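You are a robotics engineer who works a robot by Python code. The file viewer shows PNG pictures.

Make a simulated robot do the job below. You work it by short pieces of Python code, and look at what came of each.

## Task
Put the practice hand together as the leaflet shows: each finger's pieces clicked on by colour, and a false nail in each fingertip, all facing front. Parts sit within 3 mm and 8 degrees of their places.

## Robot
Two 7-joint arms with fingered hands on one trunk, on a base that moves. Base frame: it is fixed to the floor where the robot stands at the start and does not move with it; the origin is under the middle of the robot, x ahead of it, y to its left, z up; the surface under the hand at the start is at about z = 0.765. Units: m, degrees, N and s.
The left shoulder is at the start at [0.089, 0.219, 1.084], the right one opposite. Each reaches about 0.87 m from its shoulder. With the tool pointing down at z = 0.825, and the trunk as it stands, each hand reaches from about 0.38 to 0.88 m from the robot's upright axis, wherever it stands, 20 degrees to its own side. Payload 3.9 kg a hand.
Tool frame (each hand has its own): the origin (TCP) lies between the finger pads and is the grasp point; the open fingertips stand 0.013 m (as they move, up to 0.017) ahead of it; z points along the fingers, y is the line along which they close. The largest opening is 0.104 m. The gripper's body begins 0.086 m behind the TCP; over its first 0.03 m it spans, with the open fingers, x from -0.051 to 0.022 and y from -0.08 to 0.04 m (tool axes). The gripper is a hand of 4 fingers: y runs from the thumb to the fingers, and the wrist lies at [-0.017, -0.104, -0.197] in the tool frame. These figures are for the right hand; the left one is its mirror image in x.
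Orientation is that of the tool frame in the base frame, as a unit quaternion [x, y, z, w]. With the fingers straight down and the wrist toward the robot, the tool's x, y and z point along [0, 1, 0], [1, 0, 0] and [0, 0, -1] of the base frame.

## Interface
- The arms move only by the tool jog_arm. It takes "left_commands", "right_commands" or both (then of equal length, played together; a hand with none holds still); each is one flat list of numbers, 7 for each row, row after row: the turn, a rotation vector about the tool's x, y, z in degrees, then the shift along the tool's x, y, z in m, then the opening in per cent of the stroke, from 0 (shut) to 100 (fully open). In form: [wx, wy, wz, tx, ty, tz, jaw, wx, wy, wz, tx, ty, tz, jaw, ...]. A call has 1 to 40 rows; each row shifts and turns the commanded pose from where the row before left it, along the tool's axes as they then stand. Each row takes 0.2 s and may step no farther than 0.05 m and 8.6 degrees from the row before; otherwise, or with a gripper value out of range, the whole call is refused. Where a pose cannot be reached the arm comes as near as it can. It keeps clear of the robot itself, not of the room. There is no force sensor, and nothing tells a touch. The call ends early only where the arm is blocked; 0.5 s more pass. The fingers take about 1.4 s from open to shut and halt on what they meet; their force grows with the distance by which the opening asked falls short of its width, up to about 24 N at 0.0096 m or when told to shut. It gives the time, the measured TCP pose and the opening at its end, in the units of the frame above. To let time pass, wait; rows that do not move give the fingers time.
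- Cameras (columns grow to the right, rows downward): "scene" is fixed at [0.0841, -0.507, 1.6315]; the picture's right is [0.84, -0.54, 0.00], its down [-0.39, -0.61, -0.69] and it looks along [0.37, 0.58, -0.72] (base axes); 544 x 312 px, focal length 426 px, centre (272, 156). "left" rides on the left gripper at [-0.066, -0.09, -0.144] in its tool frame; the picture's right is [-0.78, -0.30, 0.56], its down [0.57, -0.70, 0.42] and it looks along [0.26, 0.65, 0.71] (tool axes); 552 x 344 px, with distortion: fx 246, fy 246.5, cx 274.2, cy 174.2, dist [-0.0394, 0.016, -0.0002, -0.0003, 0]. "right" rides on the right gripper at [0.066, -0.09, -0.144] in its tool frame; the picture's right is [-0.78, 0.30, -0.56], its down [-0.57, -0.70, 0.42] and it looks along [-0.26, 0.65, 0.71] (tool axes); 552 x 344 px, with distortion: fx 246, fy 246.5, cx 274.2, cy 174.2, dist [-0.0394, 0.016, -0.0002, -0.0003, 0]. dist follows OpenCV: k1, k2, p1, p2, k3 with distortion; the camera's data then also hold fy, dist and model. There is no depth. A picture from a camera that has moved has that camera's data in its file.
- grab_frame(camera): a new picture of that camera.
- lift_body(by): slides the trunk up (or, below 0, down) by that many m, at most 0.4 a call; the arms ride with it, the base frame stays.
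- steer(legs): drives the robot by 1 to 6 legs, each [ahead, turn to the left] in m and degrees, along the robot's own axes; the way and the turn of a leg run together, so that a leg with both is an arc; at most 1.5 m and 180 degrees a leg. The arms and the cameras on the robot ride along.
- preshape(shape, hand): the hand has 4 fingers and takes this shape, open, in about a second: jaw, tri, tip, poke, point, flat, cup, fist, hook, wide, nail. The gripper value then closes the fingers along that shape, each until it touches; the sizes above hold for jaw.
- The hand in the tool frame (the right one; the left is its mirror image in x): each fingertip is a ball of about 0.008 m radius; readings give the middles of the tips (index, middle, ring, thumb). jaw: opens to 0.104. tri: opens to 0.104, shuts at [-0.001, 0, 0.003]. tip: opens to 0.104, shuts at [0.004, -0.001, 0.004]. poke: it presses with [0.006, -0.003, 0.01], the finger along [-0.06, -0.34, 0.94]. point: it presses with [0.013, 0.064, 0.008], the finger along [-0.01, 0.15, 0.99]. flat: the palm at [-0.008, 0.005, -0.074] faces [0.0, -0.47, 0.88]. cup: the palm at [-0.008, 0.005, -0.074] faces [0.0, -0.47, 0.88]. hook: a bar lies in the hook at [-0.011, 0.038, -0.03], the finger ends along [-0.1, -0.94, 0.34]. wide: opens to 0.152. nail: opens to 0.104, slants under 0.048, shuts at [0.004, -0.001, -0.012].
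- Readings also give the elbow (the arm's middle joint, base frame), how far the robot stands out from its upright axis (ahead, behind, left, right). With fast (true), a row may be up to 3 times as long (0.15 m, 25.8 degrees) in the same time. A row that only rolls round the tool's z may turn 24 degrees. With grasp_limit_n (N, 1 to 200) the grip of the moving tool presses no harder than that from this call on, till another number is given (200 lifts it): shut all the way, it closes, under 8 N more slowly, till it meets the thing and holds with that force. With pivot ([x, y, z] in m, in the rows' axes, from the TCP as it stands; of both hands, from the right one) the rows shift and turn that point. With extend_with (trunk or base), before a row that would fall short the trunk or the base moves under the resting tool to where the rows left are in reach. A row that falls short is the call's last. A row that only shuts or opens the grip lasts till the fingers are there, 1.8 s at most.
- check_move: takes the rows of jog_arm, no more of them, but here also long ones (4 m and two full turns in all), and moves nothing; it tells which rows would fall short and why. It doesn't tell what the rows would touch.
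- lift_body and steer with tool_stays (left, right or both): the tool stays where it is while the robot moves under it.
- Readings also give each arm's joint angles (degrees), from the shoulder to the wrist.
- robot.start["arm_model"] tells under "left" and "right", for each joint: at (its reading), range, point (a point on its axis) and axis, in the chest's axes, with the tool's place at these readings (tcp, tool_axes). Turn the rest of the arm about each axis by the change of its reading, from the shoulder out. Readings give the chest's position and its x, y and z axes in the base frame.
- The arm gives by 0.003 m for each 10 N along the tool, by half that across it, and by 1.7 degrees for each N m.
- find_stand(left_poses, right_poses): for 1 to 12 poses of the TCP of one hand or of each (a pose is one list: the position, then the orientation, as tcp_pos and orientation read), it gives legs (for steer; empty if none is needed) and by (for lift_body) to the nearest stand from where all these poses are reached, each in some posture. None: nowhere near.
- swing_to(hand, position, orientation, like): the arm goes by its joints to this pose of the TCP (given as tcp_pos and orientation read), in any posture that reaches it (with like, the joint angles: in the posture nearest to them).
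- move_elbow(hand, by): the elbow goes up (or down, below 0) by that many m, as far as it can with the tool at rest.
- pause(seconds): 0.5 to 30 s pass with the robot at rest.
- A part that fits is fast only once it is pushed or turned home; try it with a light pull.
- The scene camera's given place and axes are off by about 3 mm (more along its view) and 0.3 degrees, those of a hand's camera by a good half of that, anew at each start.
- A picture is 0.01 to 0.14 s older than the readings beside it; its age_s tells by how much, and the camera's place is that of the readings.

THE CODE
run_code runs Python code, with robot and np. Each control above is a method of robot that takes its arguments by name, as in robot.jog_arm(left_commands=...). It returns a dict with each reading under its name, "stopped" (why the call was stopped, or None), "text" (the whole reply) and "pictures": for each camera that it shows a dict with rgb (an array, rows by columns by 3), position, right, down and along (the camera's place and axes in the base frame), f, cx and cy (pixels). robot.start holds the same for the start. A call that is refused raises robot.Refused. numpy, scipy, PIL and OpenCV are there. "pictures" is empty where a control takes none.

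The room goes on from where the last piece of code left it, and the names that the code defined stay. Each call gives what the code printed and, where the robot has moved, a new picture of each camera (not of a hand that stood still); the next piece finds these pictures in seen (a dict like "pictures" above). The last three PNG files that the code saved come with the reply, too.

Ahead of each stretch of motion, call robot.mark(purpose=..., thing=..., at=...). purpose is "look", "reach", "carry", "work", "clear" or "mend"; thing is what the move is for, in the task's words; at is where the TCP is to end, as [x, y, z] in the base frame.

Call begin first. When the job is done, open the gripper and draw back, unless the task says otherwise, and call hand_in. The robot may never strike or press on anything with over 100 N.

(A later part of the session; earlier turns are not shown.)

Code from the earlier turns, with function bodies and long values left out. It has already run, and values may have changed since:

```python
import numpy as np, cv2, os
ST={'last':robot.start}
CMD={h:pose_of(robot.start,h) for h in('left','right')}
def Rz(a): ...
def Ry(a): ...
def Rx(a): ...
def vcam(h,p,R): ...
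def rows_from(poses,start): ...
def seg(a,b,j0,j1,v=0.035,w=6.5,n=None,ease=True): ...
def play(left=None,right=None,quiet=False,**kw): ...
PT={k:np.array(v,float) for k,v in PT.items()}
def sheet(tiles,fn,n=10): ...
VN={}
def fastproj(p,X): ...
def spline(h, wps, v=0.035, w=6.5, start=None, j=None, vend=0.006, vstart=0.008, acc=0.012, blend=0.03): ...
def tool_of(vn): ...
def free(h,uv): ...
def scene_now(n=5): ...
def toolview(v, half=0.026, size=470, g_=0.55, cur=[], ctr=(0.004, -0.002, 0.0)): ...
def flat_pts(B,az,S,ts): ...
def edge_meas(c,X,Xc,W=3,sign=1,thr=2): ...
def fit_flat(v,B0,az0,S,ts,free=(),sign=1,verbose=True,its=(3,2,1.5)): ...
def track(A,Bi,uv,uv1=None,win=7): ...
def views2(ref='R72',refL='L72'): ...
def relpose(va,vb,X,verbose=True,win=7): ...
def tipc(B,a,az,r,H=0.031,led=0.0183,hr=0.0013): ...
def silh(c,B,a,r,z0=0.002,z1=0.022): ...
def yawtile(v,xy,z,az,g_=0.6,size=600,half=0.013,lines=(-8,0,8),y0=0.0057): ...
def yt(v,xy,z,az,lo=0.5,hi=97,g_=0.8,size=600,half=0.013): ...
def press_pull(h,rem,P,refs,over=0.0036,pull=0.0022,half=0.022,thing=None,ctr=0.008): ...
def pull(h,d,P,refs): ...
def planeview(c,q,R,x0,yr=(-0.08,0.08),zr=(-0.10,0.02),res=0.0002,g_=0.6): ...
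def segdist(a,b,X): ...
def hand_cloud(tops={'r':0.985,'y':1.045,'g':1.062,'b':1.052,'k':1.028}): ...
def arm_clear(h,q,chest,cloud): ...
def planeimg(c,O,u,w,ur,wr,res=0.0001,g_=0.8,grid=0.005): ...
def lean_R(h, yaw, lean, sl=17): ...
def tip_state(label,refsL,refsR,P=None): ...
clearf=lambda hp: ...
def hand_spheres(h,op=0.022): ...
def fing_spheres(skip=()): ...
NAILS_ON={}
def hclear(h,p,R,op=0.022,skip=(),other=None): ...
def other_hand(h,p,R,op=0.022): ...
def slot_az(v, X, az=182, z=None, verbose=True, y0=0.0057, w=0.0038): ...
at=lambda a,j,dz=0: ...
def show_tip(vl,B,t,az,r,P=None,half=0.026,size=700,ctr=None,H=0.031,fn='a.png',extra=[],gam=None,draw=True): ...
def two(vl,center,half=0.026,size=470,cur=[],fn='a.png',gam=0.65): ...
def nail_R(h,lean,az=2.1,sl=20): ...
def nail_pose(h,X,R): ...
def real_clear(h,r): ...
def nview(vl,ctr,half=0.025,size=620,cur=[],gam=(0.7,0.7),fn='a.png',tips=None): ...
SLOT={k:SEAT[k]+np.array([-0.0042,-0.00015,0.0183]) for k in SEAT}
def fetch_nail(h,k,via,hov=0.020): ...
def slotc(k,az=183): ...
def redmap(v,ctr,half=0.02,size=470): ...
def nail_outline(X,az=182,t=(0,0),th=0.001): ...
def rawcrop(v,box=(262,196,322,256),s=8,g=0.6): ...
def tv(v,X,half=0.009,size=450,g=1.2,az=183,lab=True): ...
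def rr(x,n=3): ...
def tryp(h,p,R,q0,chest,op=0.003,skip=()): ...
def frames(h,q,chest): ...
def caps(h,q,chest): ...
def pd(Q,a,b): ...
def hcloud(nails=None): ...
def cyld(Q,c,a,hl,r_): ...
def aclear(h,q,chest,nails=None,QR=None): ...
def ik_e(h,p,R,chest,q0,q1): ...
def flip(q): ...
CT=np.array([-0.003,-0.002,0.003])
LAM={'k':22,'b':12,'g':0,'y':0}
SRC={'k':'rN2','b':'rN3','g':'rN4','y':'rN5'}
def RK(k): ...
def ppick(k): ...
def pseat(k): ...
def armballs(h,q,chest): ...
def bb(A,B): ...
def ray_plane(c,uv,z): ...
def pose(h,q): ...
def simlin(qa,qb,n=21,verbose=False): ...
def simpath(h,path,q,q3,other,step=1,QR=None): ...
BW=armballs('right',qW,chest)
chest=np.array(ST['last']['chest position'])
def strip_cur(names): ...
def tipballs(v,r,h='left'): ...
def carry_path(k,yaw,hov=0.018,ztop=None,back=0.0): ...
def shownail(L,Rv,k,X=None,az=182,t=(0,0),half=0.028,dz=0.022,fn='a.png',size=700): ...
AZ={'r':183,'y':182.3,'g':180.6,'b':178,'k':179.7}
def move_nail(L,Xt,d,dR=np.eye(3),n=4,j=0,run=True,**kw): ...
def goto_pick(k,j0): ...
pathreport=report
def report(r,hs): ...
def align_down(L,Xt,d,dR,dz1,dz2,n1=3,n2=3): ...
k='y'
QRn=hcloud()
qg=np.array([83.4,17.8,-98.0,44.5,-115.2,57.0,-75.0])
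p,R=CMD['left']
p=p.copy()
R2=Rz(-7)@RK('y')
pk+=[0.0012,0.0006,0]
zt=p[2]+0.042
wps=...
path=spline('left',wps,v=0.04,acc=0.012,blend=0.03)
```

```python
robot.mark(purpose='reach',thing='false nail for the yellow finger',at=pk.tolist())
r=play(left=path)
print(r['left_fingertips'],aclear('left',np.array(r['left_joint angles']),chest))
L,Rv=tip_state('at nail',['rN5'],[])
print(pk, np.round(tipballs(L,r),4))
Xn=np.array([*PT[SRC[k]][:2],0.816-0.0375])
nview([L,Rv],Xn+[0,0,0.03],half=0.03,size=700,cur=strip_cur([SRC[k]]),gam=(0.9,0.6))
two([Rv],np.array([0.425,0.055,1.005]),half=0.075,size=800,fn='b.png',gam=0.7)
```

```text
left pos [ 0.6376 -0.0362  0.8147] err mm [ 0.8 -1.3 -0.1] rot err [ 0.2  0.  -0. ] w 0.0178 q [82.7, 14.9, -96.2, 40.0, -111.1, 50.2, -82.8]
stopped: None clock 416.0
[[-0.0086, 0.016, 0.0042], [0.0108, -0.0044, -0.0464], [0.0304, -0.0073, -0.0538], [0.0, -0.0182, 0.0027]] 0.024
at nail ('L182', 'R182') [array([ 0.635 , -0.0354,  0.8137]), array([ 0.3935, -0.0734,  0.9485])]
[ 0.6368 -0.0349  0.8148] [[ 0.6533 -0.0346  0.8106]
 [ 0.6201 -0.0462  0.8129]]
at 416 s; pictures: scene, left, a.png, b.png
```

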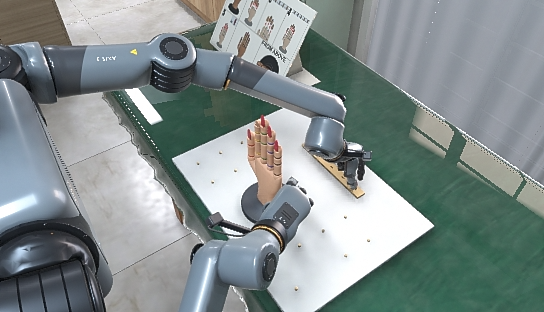

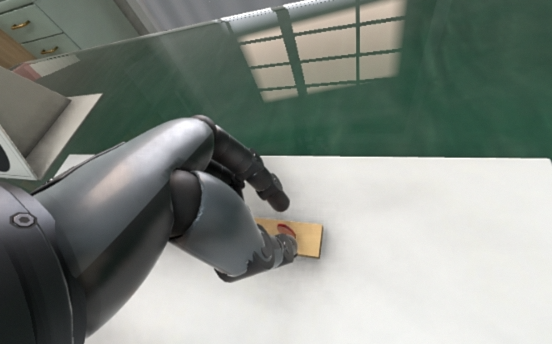

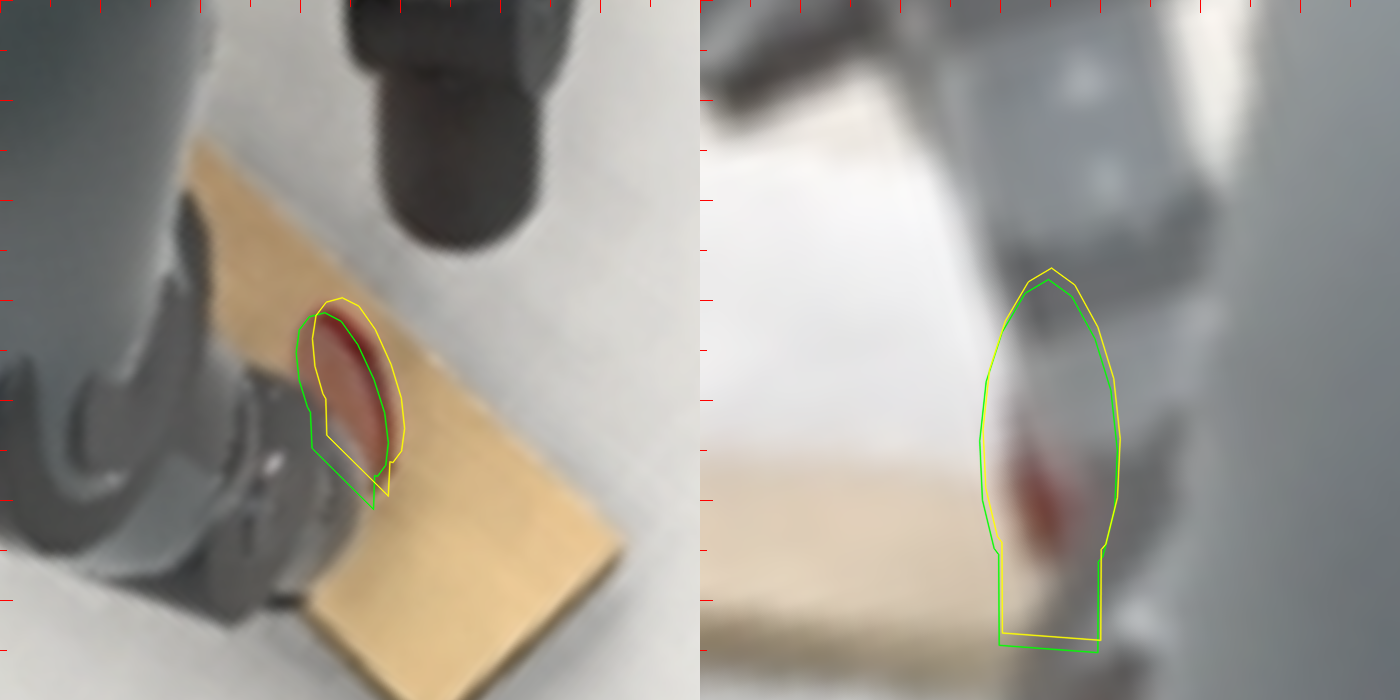

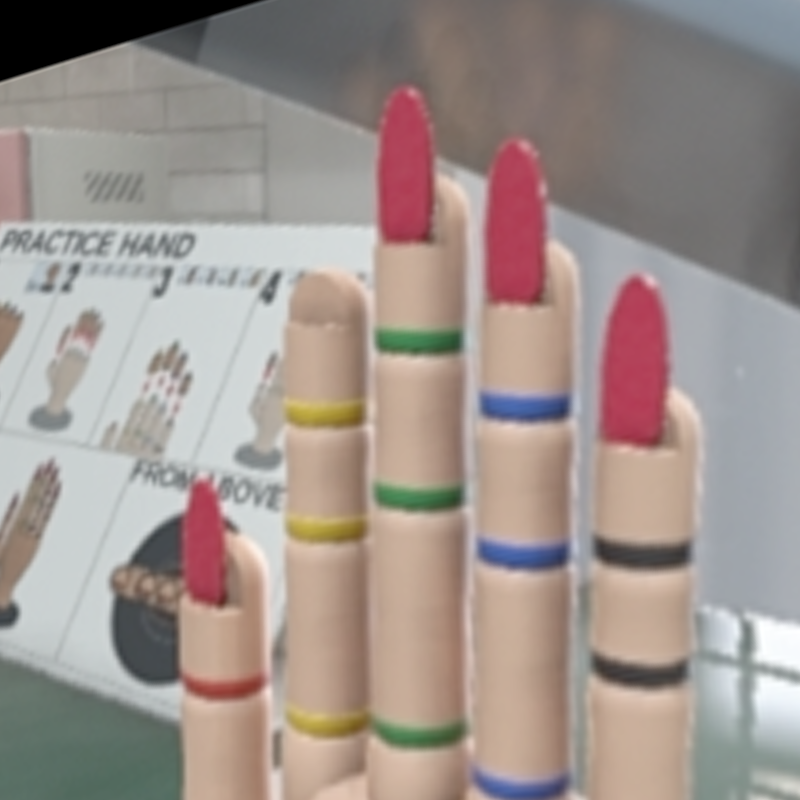

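```python
p,R=CMD['left']; p=p.copy()
r=play(left=[(p,R,0)],grasp_limit_n=7.5)
print(r['left_fingertips'])
L,Rv=tip_state('gripped',[],[])
VN[L]=VN['L182'].copy()
T=tipballs(L,r); az=np.degrees(np.arctan2(*(T[0]-T[1])[[1,0]])); print(np.round(T,4), az, tool_of(L)[0])
nview([L,Rv],Xn+[0,0,0.03],half=0.03,size=700,cur=strip_cur([SRC[k]]),gam=(0.9,0.6))
```

```text
left pos [ 0.6374 -0.0364  0.8151] err mm [ 0.6 -1.5  0.3] rot err [ 0.2  0.  -0. ] w 0.0 q [82.7, 14.9, -96.2, 40.0, -111.1, 50.2, -82.7]
stopped: None clock 417.1
[[-0.0067, 0.0028, 0.004], [0.0108, -0.0044, -0.0464], [0.0304, -0.0073, -0.0538], [0.0013, -0.0093, 0.004]]
gripped ('L183', 'R183') [array([ 0.6354, -0.0354,  0.8144]), array([ 0.3934, -0.0734,  0.9486])]
[[ 0.6411 -0.0406  0.8119]
 [ 0.6267 -0.041   0.8108]] 1.6063030360143096 [ 0.6348 -0.0357  0.8141]
at 417 s; pictures: scene, left, a.png
```

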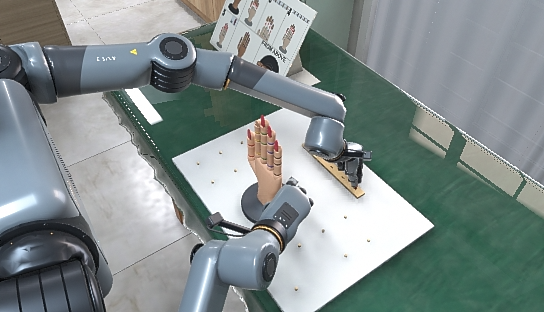

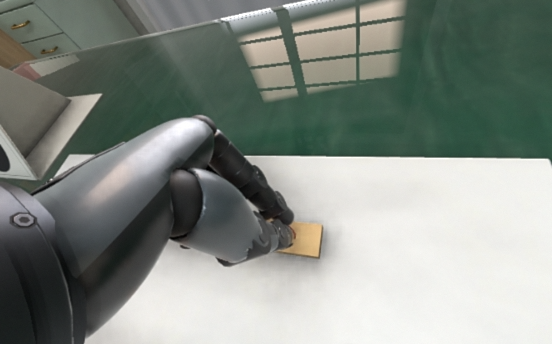

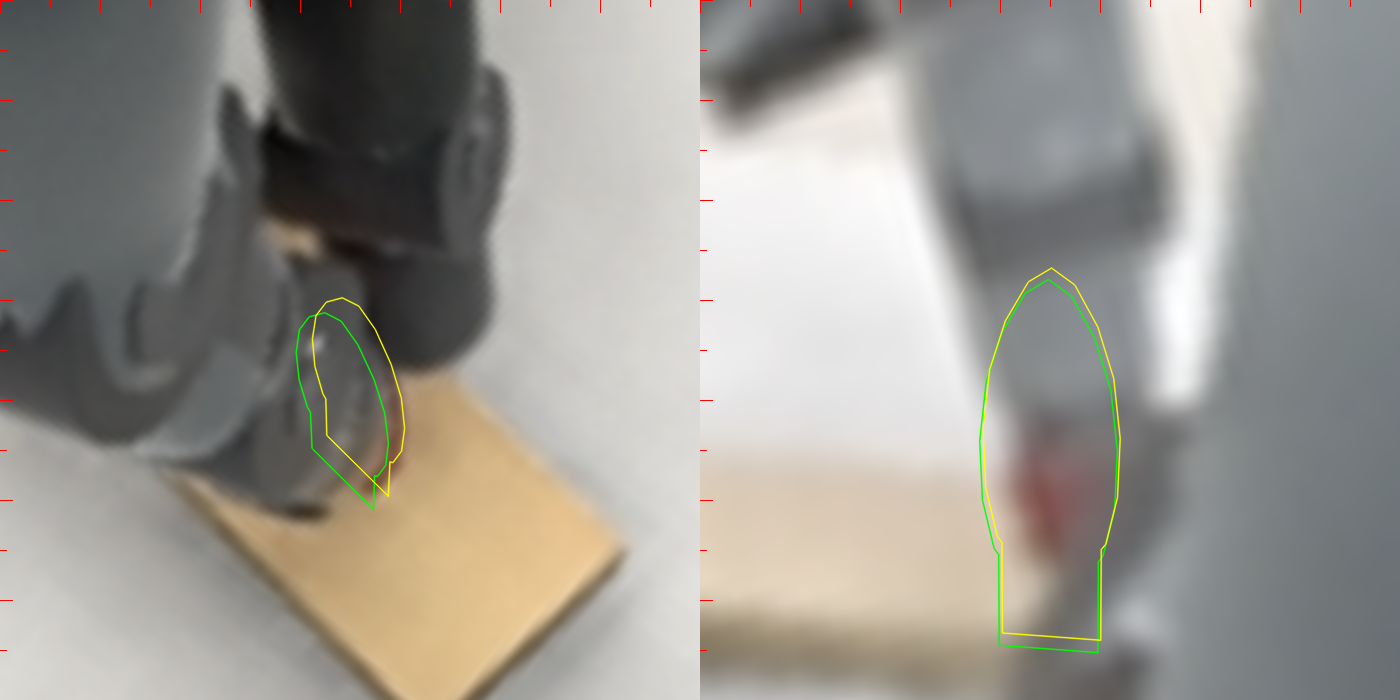

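```python
path,TAB=carry_path('y',0,hov=0.017,back=0.0005,ztop=1.10)
pathreport(path,q3=-94)
Qh0,rad0=hcloud()
print(np.round([(np.linalg.norm(Qh0-(pp+RR_@TAB),axis=1)-rad0).min() for pp,RR_,j in path],3))
pe,Re,_=path[-1]
for dz in (0,-0.013,-0.027): print(dz,round(hclear('left',pe+[0,0,dz],Re,op=0.003,skip=('y',)),4),round(hclear('left',pe+[0,0,dz],Re,op=0.013,skip=('y',)),4))
```

```text
[[   0.637   -0.035    0.819    0.       0.025    0.048    0.06     0.      40.881 -113.342   50.901  -82.742]
 [   0.637   -0.035    0.826    0.       0.029    0.049    0.061    0.      42.053 -113.017   51.481  -82.556]
 [   0.637   -0.035    0.835    0.       0.034    0.051    0.063    0.      43.456 -112.558   52.2    -82.375]
 [   0.637   -0.035    0.849    0.       0.038    0.055    0.067    0.      45.423 -111.767   53.261  -82.211]
 [   0.637   -0.035    0.872    0.       0.047    0.063    0.077    0.      48.183 -110.294   54.894  -82.2  ]
 [   0.634   -0.032    0.903    0.       0.057    0.072    0.093    0.      52.764 -108.464   57.115  -81.888]
 [   0.621   -0.019    0.938    0.       0.06     0.075    0.114    0.      61.361 -107.296   59.701  -80.184]
 [   0.606   -0.004    0.971    0.       0.071    0.078    0.136    0.      69.572 -105.882   61.985  -78.98 ]
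 [   0.591    0.012    1.004    0.       0.078    0.08     0.145    0.      76.39  -103.911   64.034  -78.711]
 [   0.575    0.028    1.037    0.       0.089    0.09     0.155    0.      82.09  -101.528   65.964  -79.206]
 [   0.556    0.043    1.066    0.       0.104    0.096    0.167    0.      87.903  -99.416   67.837  -79.452]
 [   0.524    0.059    1.082    0.       0.111    0.079    0.164    0.      96.243  -98.69    69.569  -77.538]
 [   0.489    0.074    1.094    0.       0.122    0.06     0.162    0.     104.754  -97.945   71.24   -75.553]
 [   0.462    0.081    1.096    0.       0.129    0.043    0.159    0.     110.941  -97.821   72.317  -73.349]
 [   0.443    0.082    1.09     0.       0.128    0.029    0.152    0.     115.286  -98.431   72.902  -70.698]
 [   0.43     0.082    1.086    0.       0.128    0.022    0.147    0.     117.938  -98.914   73.255  -68.861]
 [   0.425    0.082    1.082    0.       0.127    0.02     0.144    0.     119.072  -99.325   73.334  -67.952]
 [   0.423    0.082    1.077    0.       0.124    0.016    0.142    0.     119.746 -100.      73.232  -67.18 ]
 [   0.421    0.082    1.071    0.       0.119    0.013    0.139    0.     120.257 -100.82    73.062  -66.428]]
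every row is in reach
left fingertips at the last pose, as n
[0.194 0.194 0.193 0.193 0.193 0.19  0.175 0.159 0.151 0.137 0.118 0.087 0.057 0.037 0.022 0.016 0.015 0.01  0.005]
0 0.0129 0.0126
-0.013 0.0097 0.0094
-0.027 0.0054 0.0083
at 417 s; pictures: scene
```

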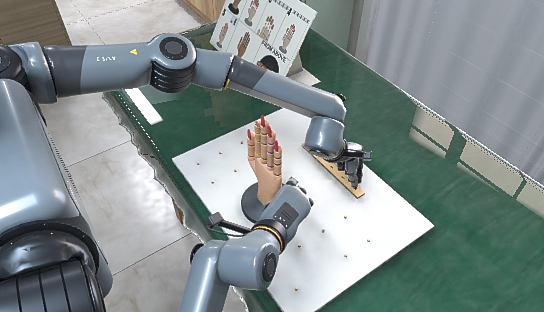

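```python
robot.mark(purpose='carry',thing='false nail for the yellow finger',at=pseat('y').tolist())
r=play(left=path)
print(r['left_fingertips'])
L,Rv=tip_state('hover y',[],[])
pc,Rc=tool_of(L); Xt=pc+Rc@TAB; T=tipballs(L,r); print((Xt-SLOT[k])*1000, np.round(T,4), np.degrees(np.arctan2(*(T[0]-T[1])[[1,0]])))
shownail(L,Rv,k,Xt,az=AZ[k],dz=0.02,half=0.026)
nview([L,Rv],SLOT[k]+np.array([0,0,0.02]),half=0.026,size=700,gam=(0.8,0.7),fn='b.png')
```

```text
left pos [0.4204 0.0818 1.0703] err mm [-0.9 -0.3 -1.1] rot err [ 0.2  0.  -0. ] w 0.0 q [107.3, 72.9, -89.1, 120.3, -101.8, 75.6, -67.1]
stopped: None clock 421.3
[[-0.0065, 0.001, 0.0022], [0.0114, -0.0029, -0.0568], [0.0299, -0.0036, -0.0649], [0.0013, -0.0093, 0.004]]
hover y ('L184', 'R184') [array([0.4202, 0.0829, 1.0697]), array([ 0.3935, -0.0732,  0.9486])]
[-0.6421  0.8224 15.2838] [[0.4248 0.0777 1.0694]
 [0.4121 0.0776 1.0665]] 0.3997515050924809
at 421 s; pictures: scene, left, a.png, b.png
```

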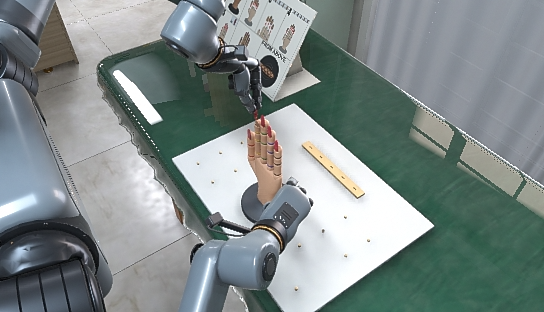

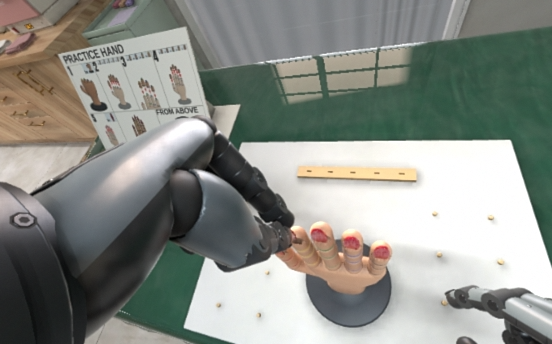

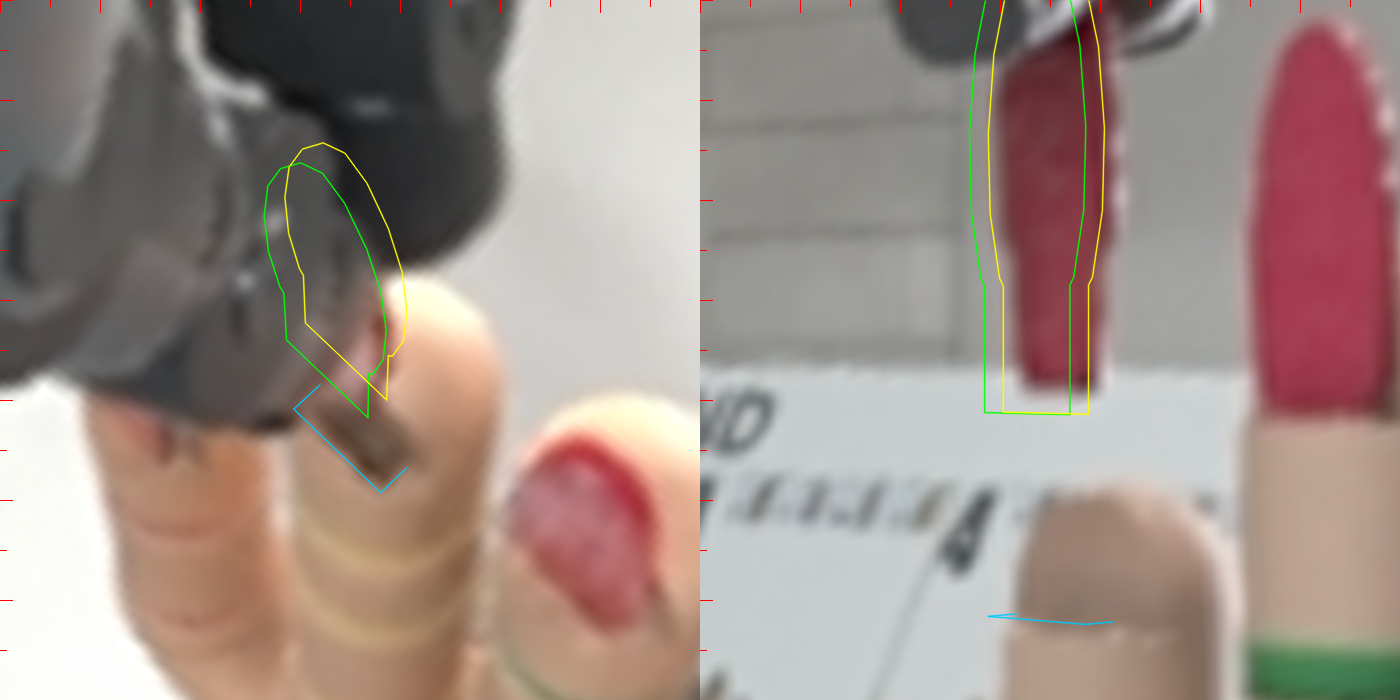

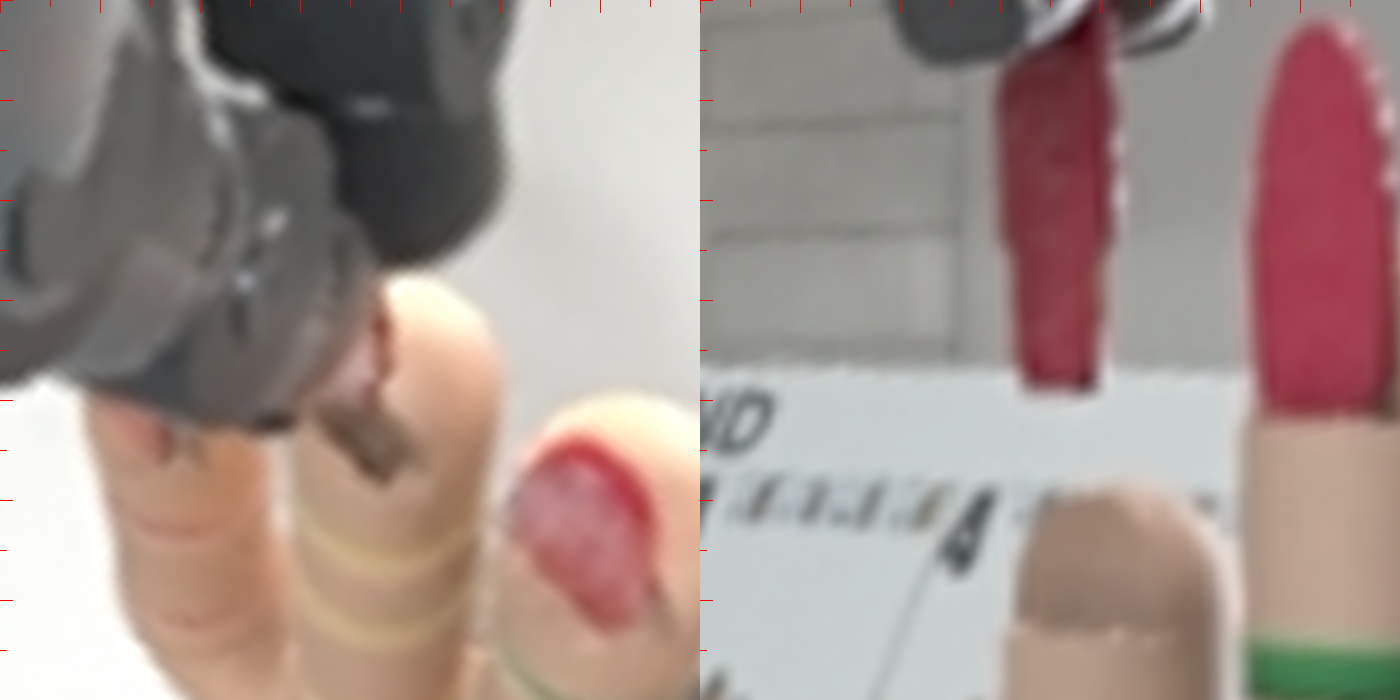

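```python
Xt=SLOT[k]+np.array([-2.4,-1.0,17.8])/1000
r=align_down(L,Xt,(2.0,0.9),Rz(2)@Ry(1.2)@Rx(0.8),-5,-9.8,n1=2,n2=3)
print(r['left_fingertips'])
L,Rv=tip_state('low y',[],[])
X=SLOT[k]+np.array([0,0,0.003])
nview([L,Rv],SLOT[k]+np.array([0,0,0.006]),half=0.014,size=700,gam=(0.7,0.55),cur=nail_outline(X,az=AZ[k])+slotc(k,az=AZ[k]),fn='b.png')
nview([L,Rv],SLOT[k]+np.array([0,0,0.006]),half=0.014,size=700,gam=(0.7,0.55),fn='c.png')
sheet([tv(v,SLOT[k],half=0.011,size=550,az=AZ[k],g=0.7) for v in ('L184',L)],'a.png',n=2)
```

```text
hclear 0.0106 0.0063
left pos [0.4234 0.0828 1.0571] err mm [-0.4  0.2  0.4] rot err [-0.2 -0.2  0. ] w 0.0 q [106.2, 70.7, -90.0, 119.2, -102.9, 76.3, -64.8]
stopped: None clock 422.6
[[-0.0065, 0.001, 0.0022], [0.0114, -0.0029, -0.0568], [0.0299, -0.0036, -0.0649], [0.0013, -0.0093, 0.004]]
low y ('L185', 'R185') [array([0.4222, 0.0821, 1.0582]), array([ 0.3935, -0.0734,  0.9486])]
at 423 s; pictures: scene, left, b.png, c.png, a.png
```

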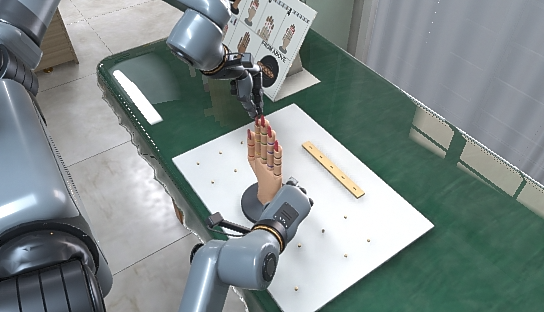

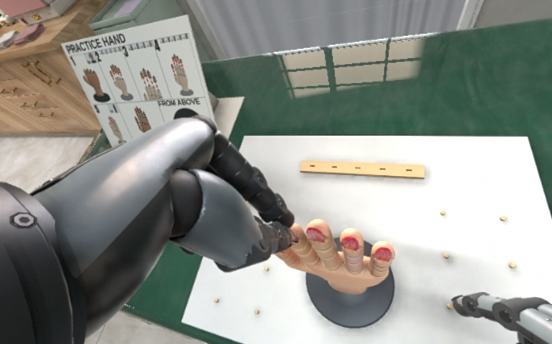

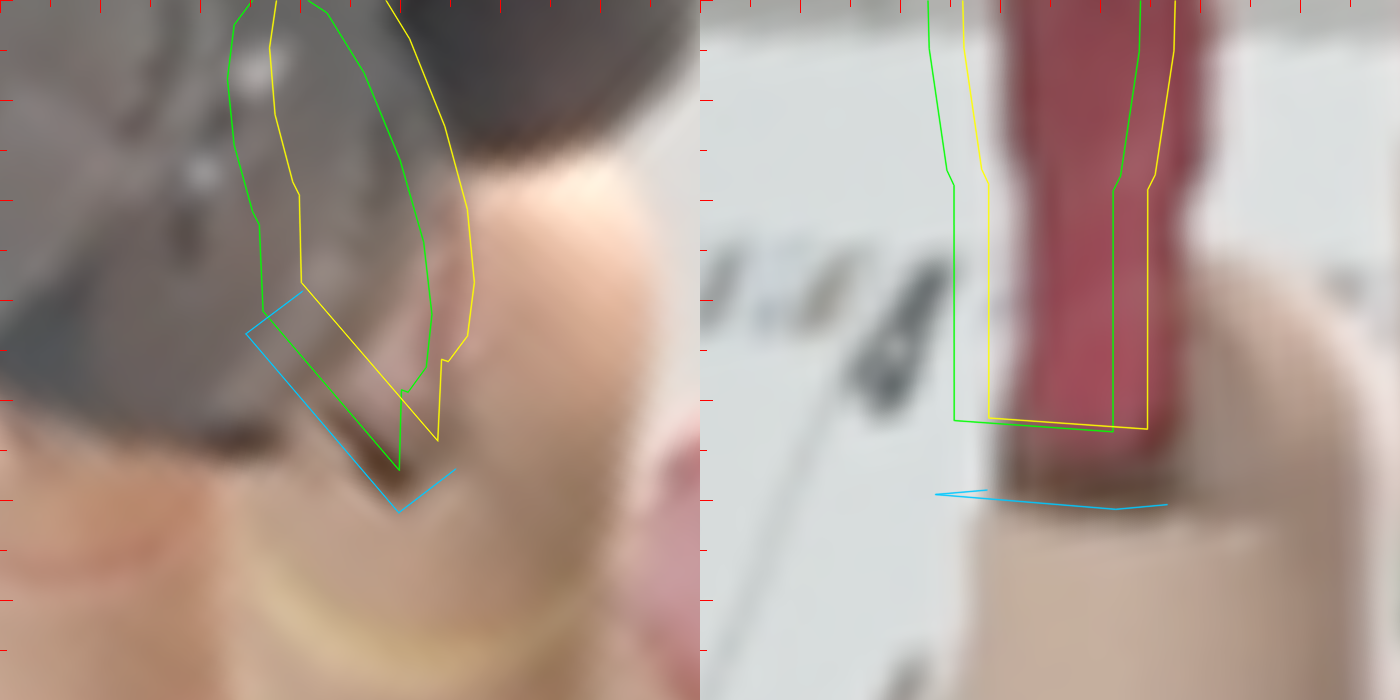

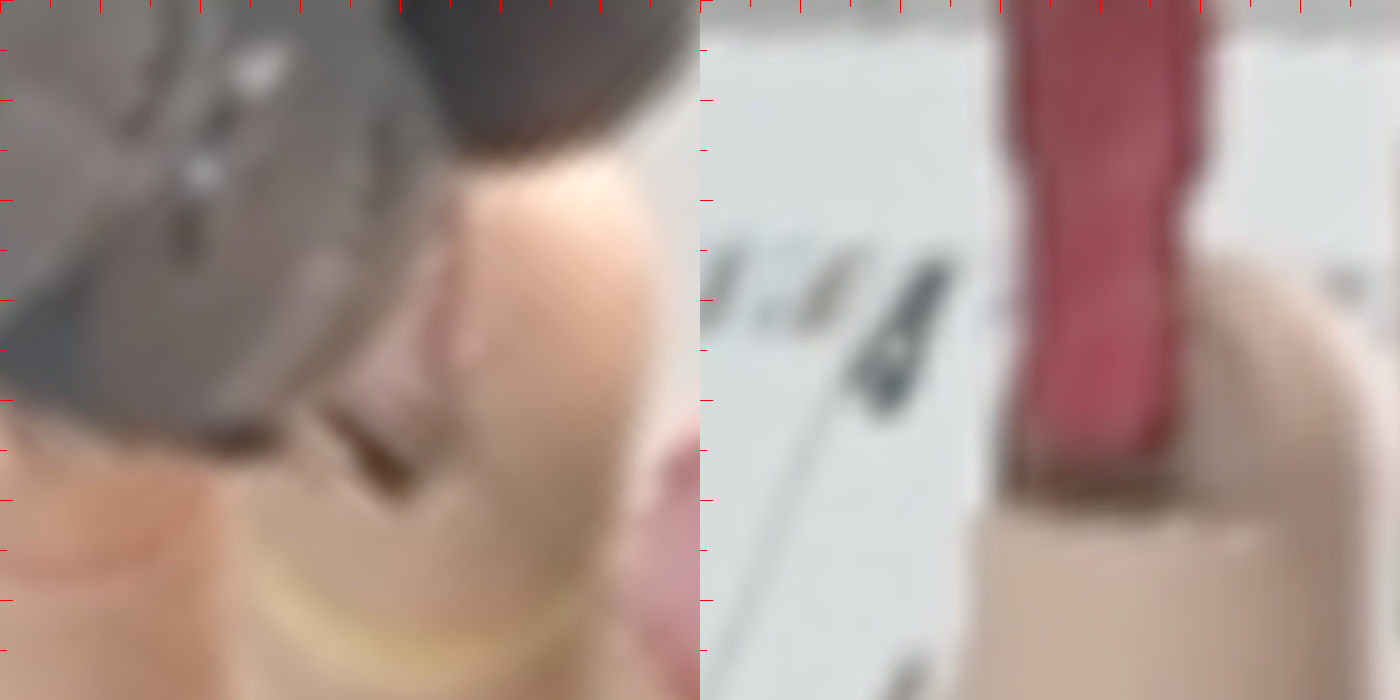

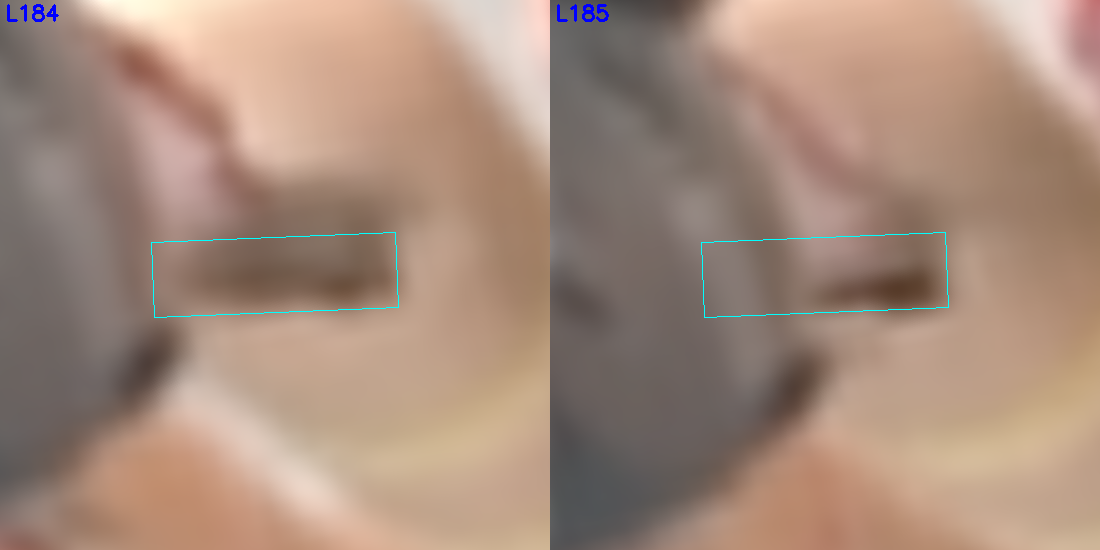

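```python
p,R=CMD['left']; p=p.copy()
p2=p+[0,0.0003,-0.0055]
r=play(left=seg((p,R),(p2,R),0,0,n=3))
print(r['left_fingertips'])
L,Rv=tip_state('feed y',[],[])
nview([L,Rv],SLOT[k]+np.array([0,0,0.012]),half=0.022,size=700,gam=(0.65,0.55),fn='c.png')
```

```text
left pos [0.4214 0.0819 1.0524] err mm [-2.4 -1.   1.2] rot err [-0.2 -0.3 -0.2] w 0.0 q [105.9, 70.7, -90.2, 119.5, -103.4, 76.1, -64.4]
stopped: None clock 423.7
[[-0.0064, 0.0012, 0.0036], [0.0114, -0.0029, -0.0568], [0.0299, -0.0036, -0.0649], [0.0008, -0.0093, 0.0037]]
feed y ('L186', 'R186') [array([0.4208, 0.0836, 1.0522]), array([ 0.3934, -0.0733,  0.9486])]
at 424 s; pictures: scene, left, c.png
```

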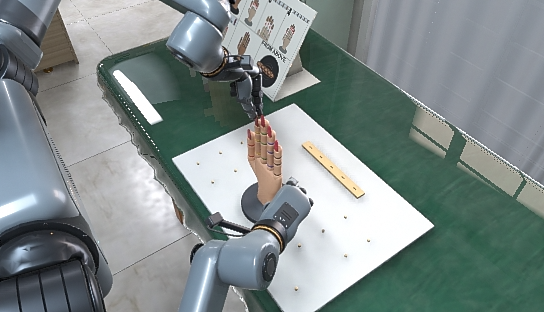

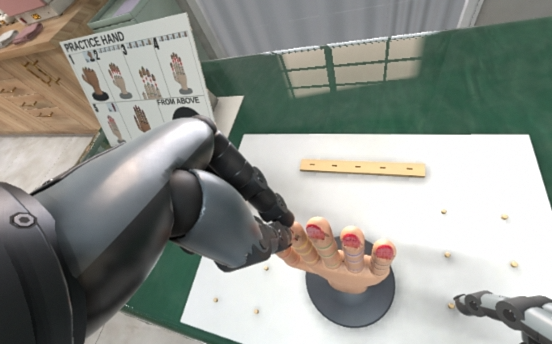

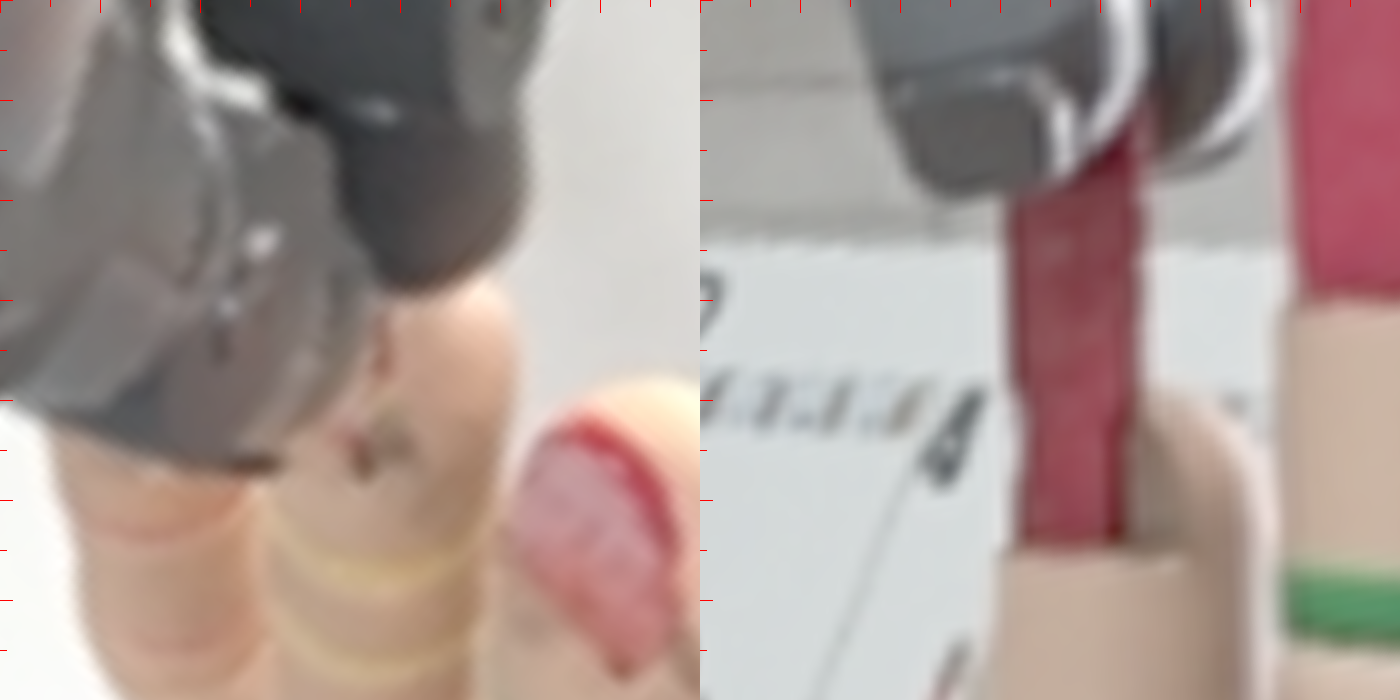

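```python
p,R=CMD['left']; p=p.copy()
p2=p+[0.0003,0,-0.004]
r=play(left=seg((p,R),(p2,R),0,0,n=2))
print(r['left_fingertips'])
L,Rv=tip_state('feed y',[],[])
nview([L,Rv],SLOT[k]+np.array([0,0,0.012]),half=0.022,size=700,gam=(0.65,0.55),fn='c.png')
```

```text
left pos [0.4225 0.0811 1.0467] err mm [-1.6 -1.8 -0.5] rot err [-0.1 -0.3 -0.2] w 0.0 q [105.5, 70.2, -90.4, 119.5, -104.0, 75.9, -63.9]
stopped: None clock 424.5
[[-0.0064, 0.0012, 0.0036], [0.0114, -0.0029, -0.0568], [0.0299, -0.0036, -0.0649], [0.0008, -0.0093, 0.0037]]
feed y ('L187', 'R187') [array([0.4218, 0.082 , 1.0464]), array([ 0.3935, -0.0733,  0.9486])]
at 425 s; pictures: scene, left, c.png
```

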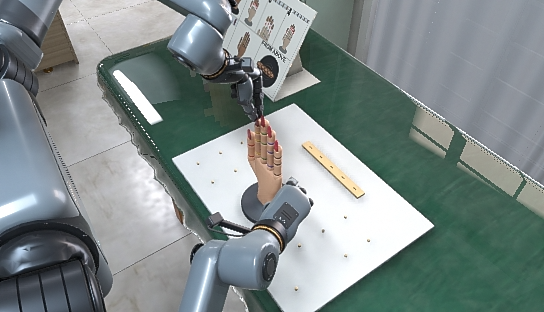

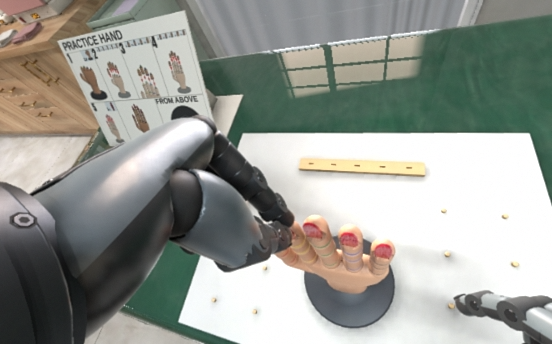

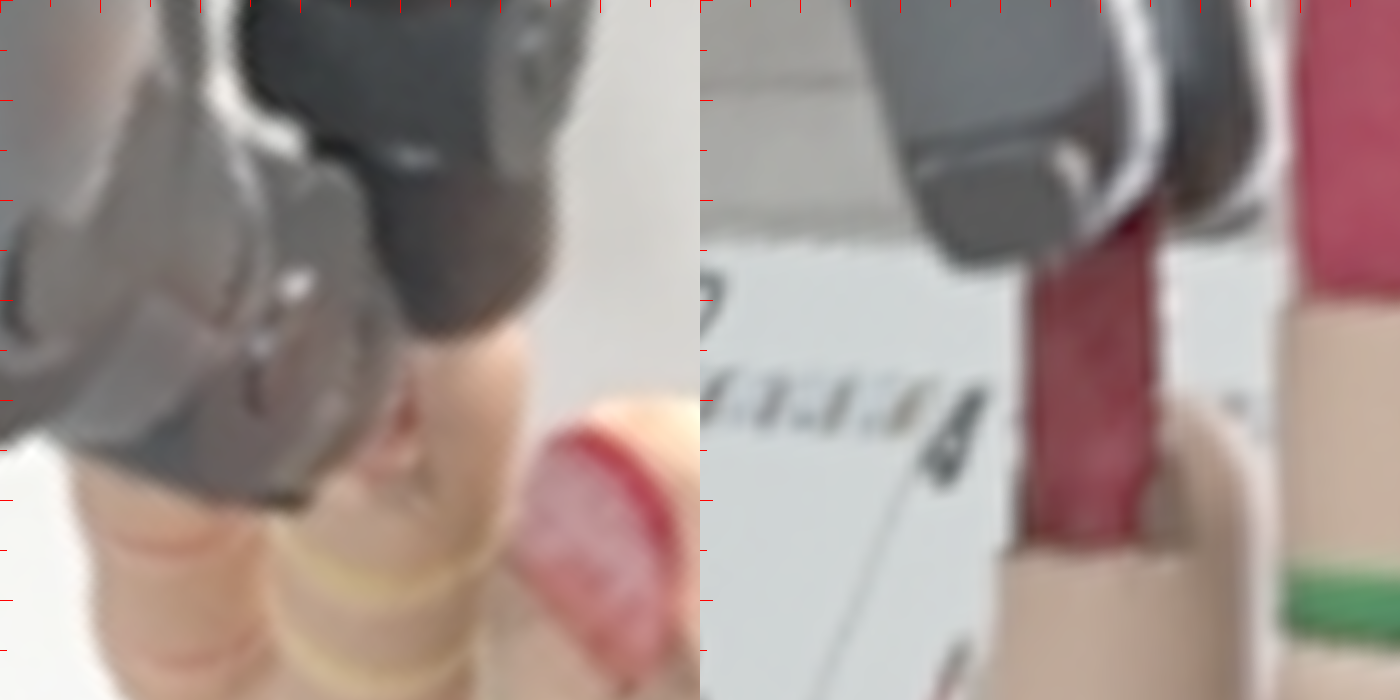

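```python
p,R=CMD['left']; p=p.copy()
p2=p+[-0.0005,0.0004,-0.0048]
r=play(left=seg((p,R),(p2,R),0,0,n=3))
print(r['left_fingertips'])
Lp,Rp=tip_state('seated y',[],[])
robot.mark(purpose='clear',thing='false nail in the yellow finger',at=p2.tolist())
p3=p2+[0,0,0.0008]
r=play(left=[(p3,R,0),(p3,R,12)])
L,Rv=tip_state('open y',[],[])
two([Lp,L,Rp,Rv],SLOT[k]+np.array([0,0,0.012]),half=0.022,size=450,fn='a.png',gam={'L':0.7,'R':0.55})
NAILS_ON['y']=SLOT['y'].copy()
```

```text
left pos [0.4223 0.0824 1.0434] err mm [-1.3 -0.9  1. ] rot err [-0.1 -0.2 -0.2] w 0.0 q [105.1, 70.1, -90.6, 119.5, -104.4, 75.6, -63.8]
stopped: None clock 425.5
[[-0.0069, 0.0021, 0.0038], [0.0114, -0.0029, -0.0568], [0.0299, -0.0036, -0.0649], [0.0008, -0.0083, 0.0019]]
seated y ('L188', 'R188') [array([0.4221, 0.0842, 1.045 ]), array([ 0.3931, -0.0734,  0.9488])]
left pos [0.4226 0.0824 1.0436] err mm [-1.  -0.9  0.4] rot err [ 0.1  0.1 -0.3] w 0.012 q [105.0, 70.0, -90.7, 119.4, -104.3, 75.8, -63.9]
stopped: None clock 427.2
open y ('L189', 'R189') [array([0.4217, 0.0821, 1.0427]), array([ 0.3935, -0.0733,  0.9486])]
at 427 s; pictures: scene, left, a.png
```

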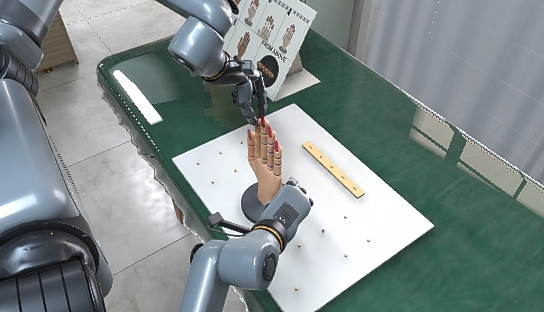

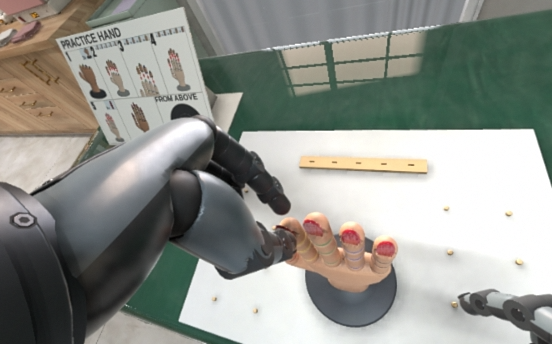

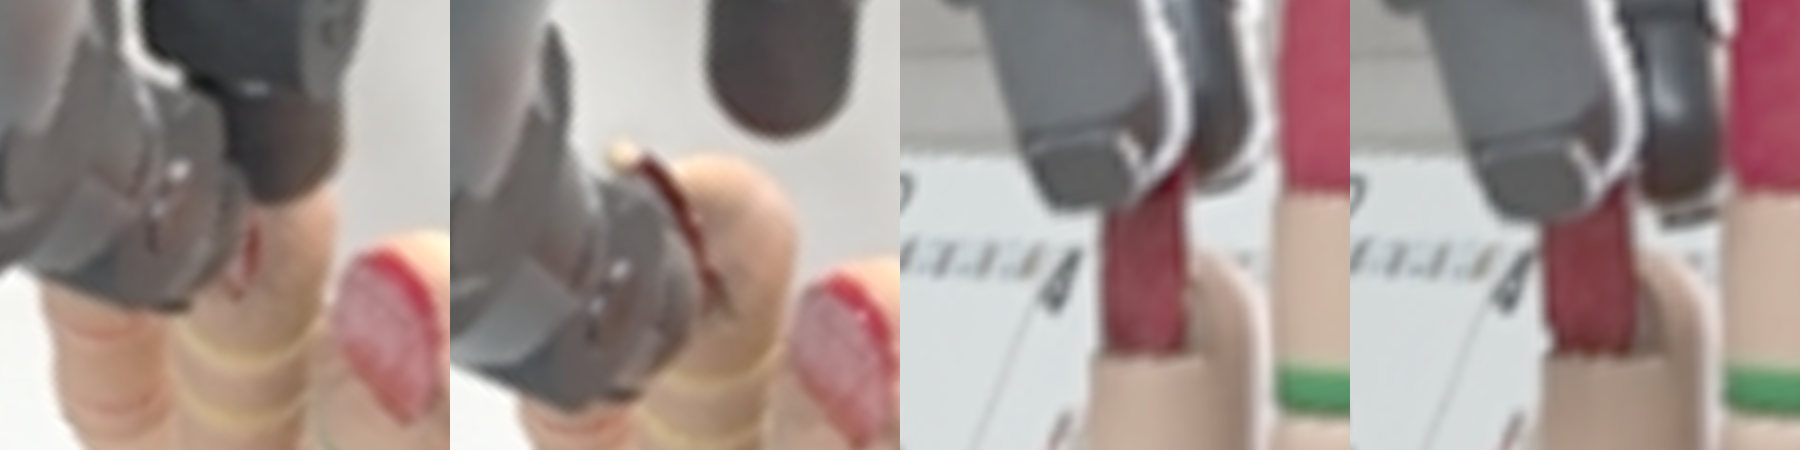

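```python
p,R=CMD['left']; p=p.copy()
pe=np.array([0.425,0.145,1.115]); Re=Rx(6)@R
wps=[(p+[0,0,0.024],R,15),(p+[0,0.012,0.05],R,22),(pe,Re,40)]
path=spline('left',wps,v=0.03,acc=0.01,blend=0.02)
qL=np.array(ST['last']['left_joint angles'])
o,q=simpath('left',path,qL,-91,BW,QR=hcloud()); print(np.c_[np.array([x[0] for x in path]).round(3),o[:,:3].round(3)])
c=vcam('left',pe,Re); uv=fastproj(c,np.array([SLOT[kk]+[0,0,0.014] for kk in 'rygbk'])); print(uv.round(0),[bool(np.all(free('left',u))) for u in uv])
print(robot.check_move(left_commands=rows_from(path,CMD['left']))['text'][:30])
assert o[2:,1].min()>0.006
robot.mark(purpose='clear',thing='practice hand',at=pe.tolist())
r=play(left=path)
L,Rv=tip_state('away',[],[])
two([Rv],np.array([0.425,0.055,1.005]),half=0.075,size=900,fn='b.png',gam=0.7)
two([L],np.array([0.425,0.055,1.01]),half=0.08,size=900,fn='a.png',gam=0.9)
```

```text
[[ 0.424  0.083  1.051  0.101 -0.001  0.132]
 [ 0.424  0.084  1.066  0.114  0.011  0.139]
 [ 0.424  0.093  1.087  0.134  0.028  0.156]
 [ 0.424  0.111  1.1    0.15   0.047  0.178]
 [ 0.424  0.125  1.106  0.16   0.06   0.193]
 [ 0.425  0.134  1.11   0.166  0.067  0.203]
 [ 0.425  0.14   1.113  0.17   0.071  0.209]
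 [ 0.425  0.145  1.115  0.173  0.076  0.215]]
[[353. 274.]
 [381. 268.]
 [414. 269.]
 [449. 277.]
 [480. 287.]] [True, True, True, True, True]
every row is in reach
left fin
left pos [0.4238 0.1467 1.1166] err mm [-1.2  1.7  1.6] rot err [-0.4  0.3 -0.3] w 0.0387 q [110.3, 81.3, -87.9, 119.0, -97.9, 82.6, -79.3]
stopped: None clock 429.2
away ('L190', 'R190') [array([0.424 , 0.1456, 1.116 ]), array([ 0.3935, -0.0732,  0.9486])]
at 429 s; pictures: scene, left, b.png, a.png
```

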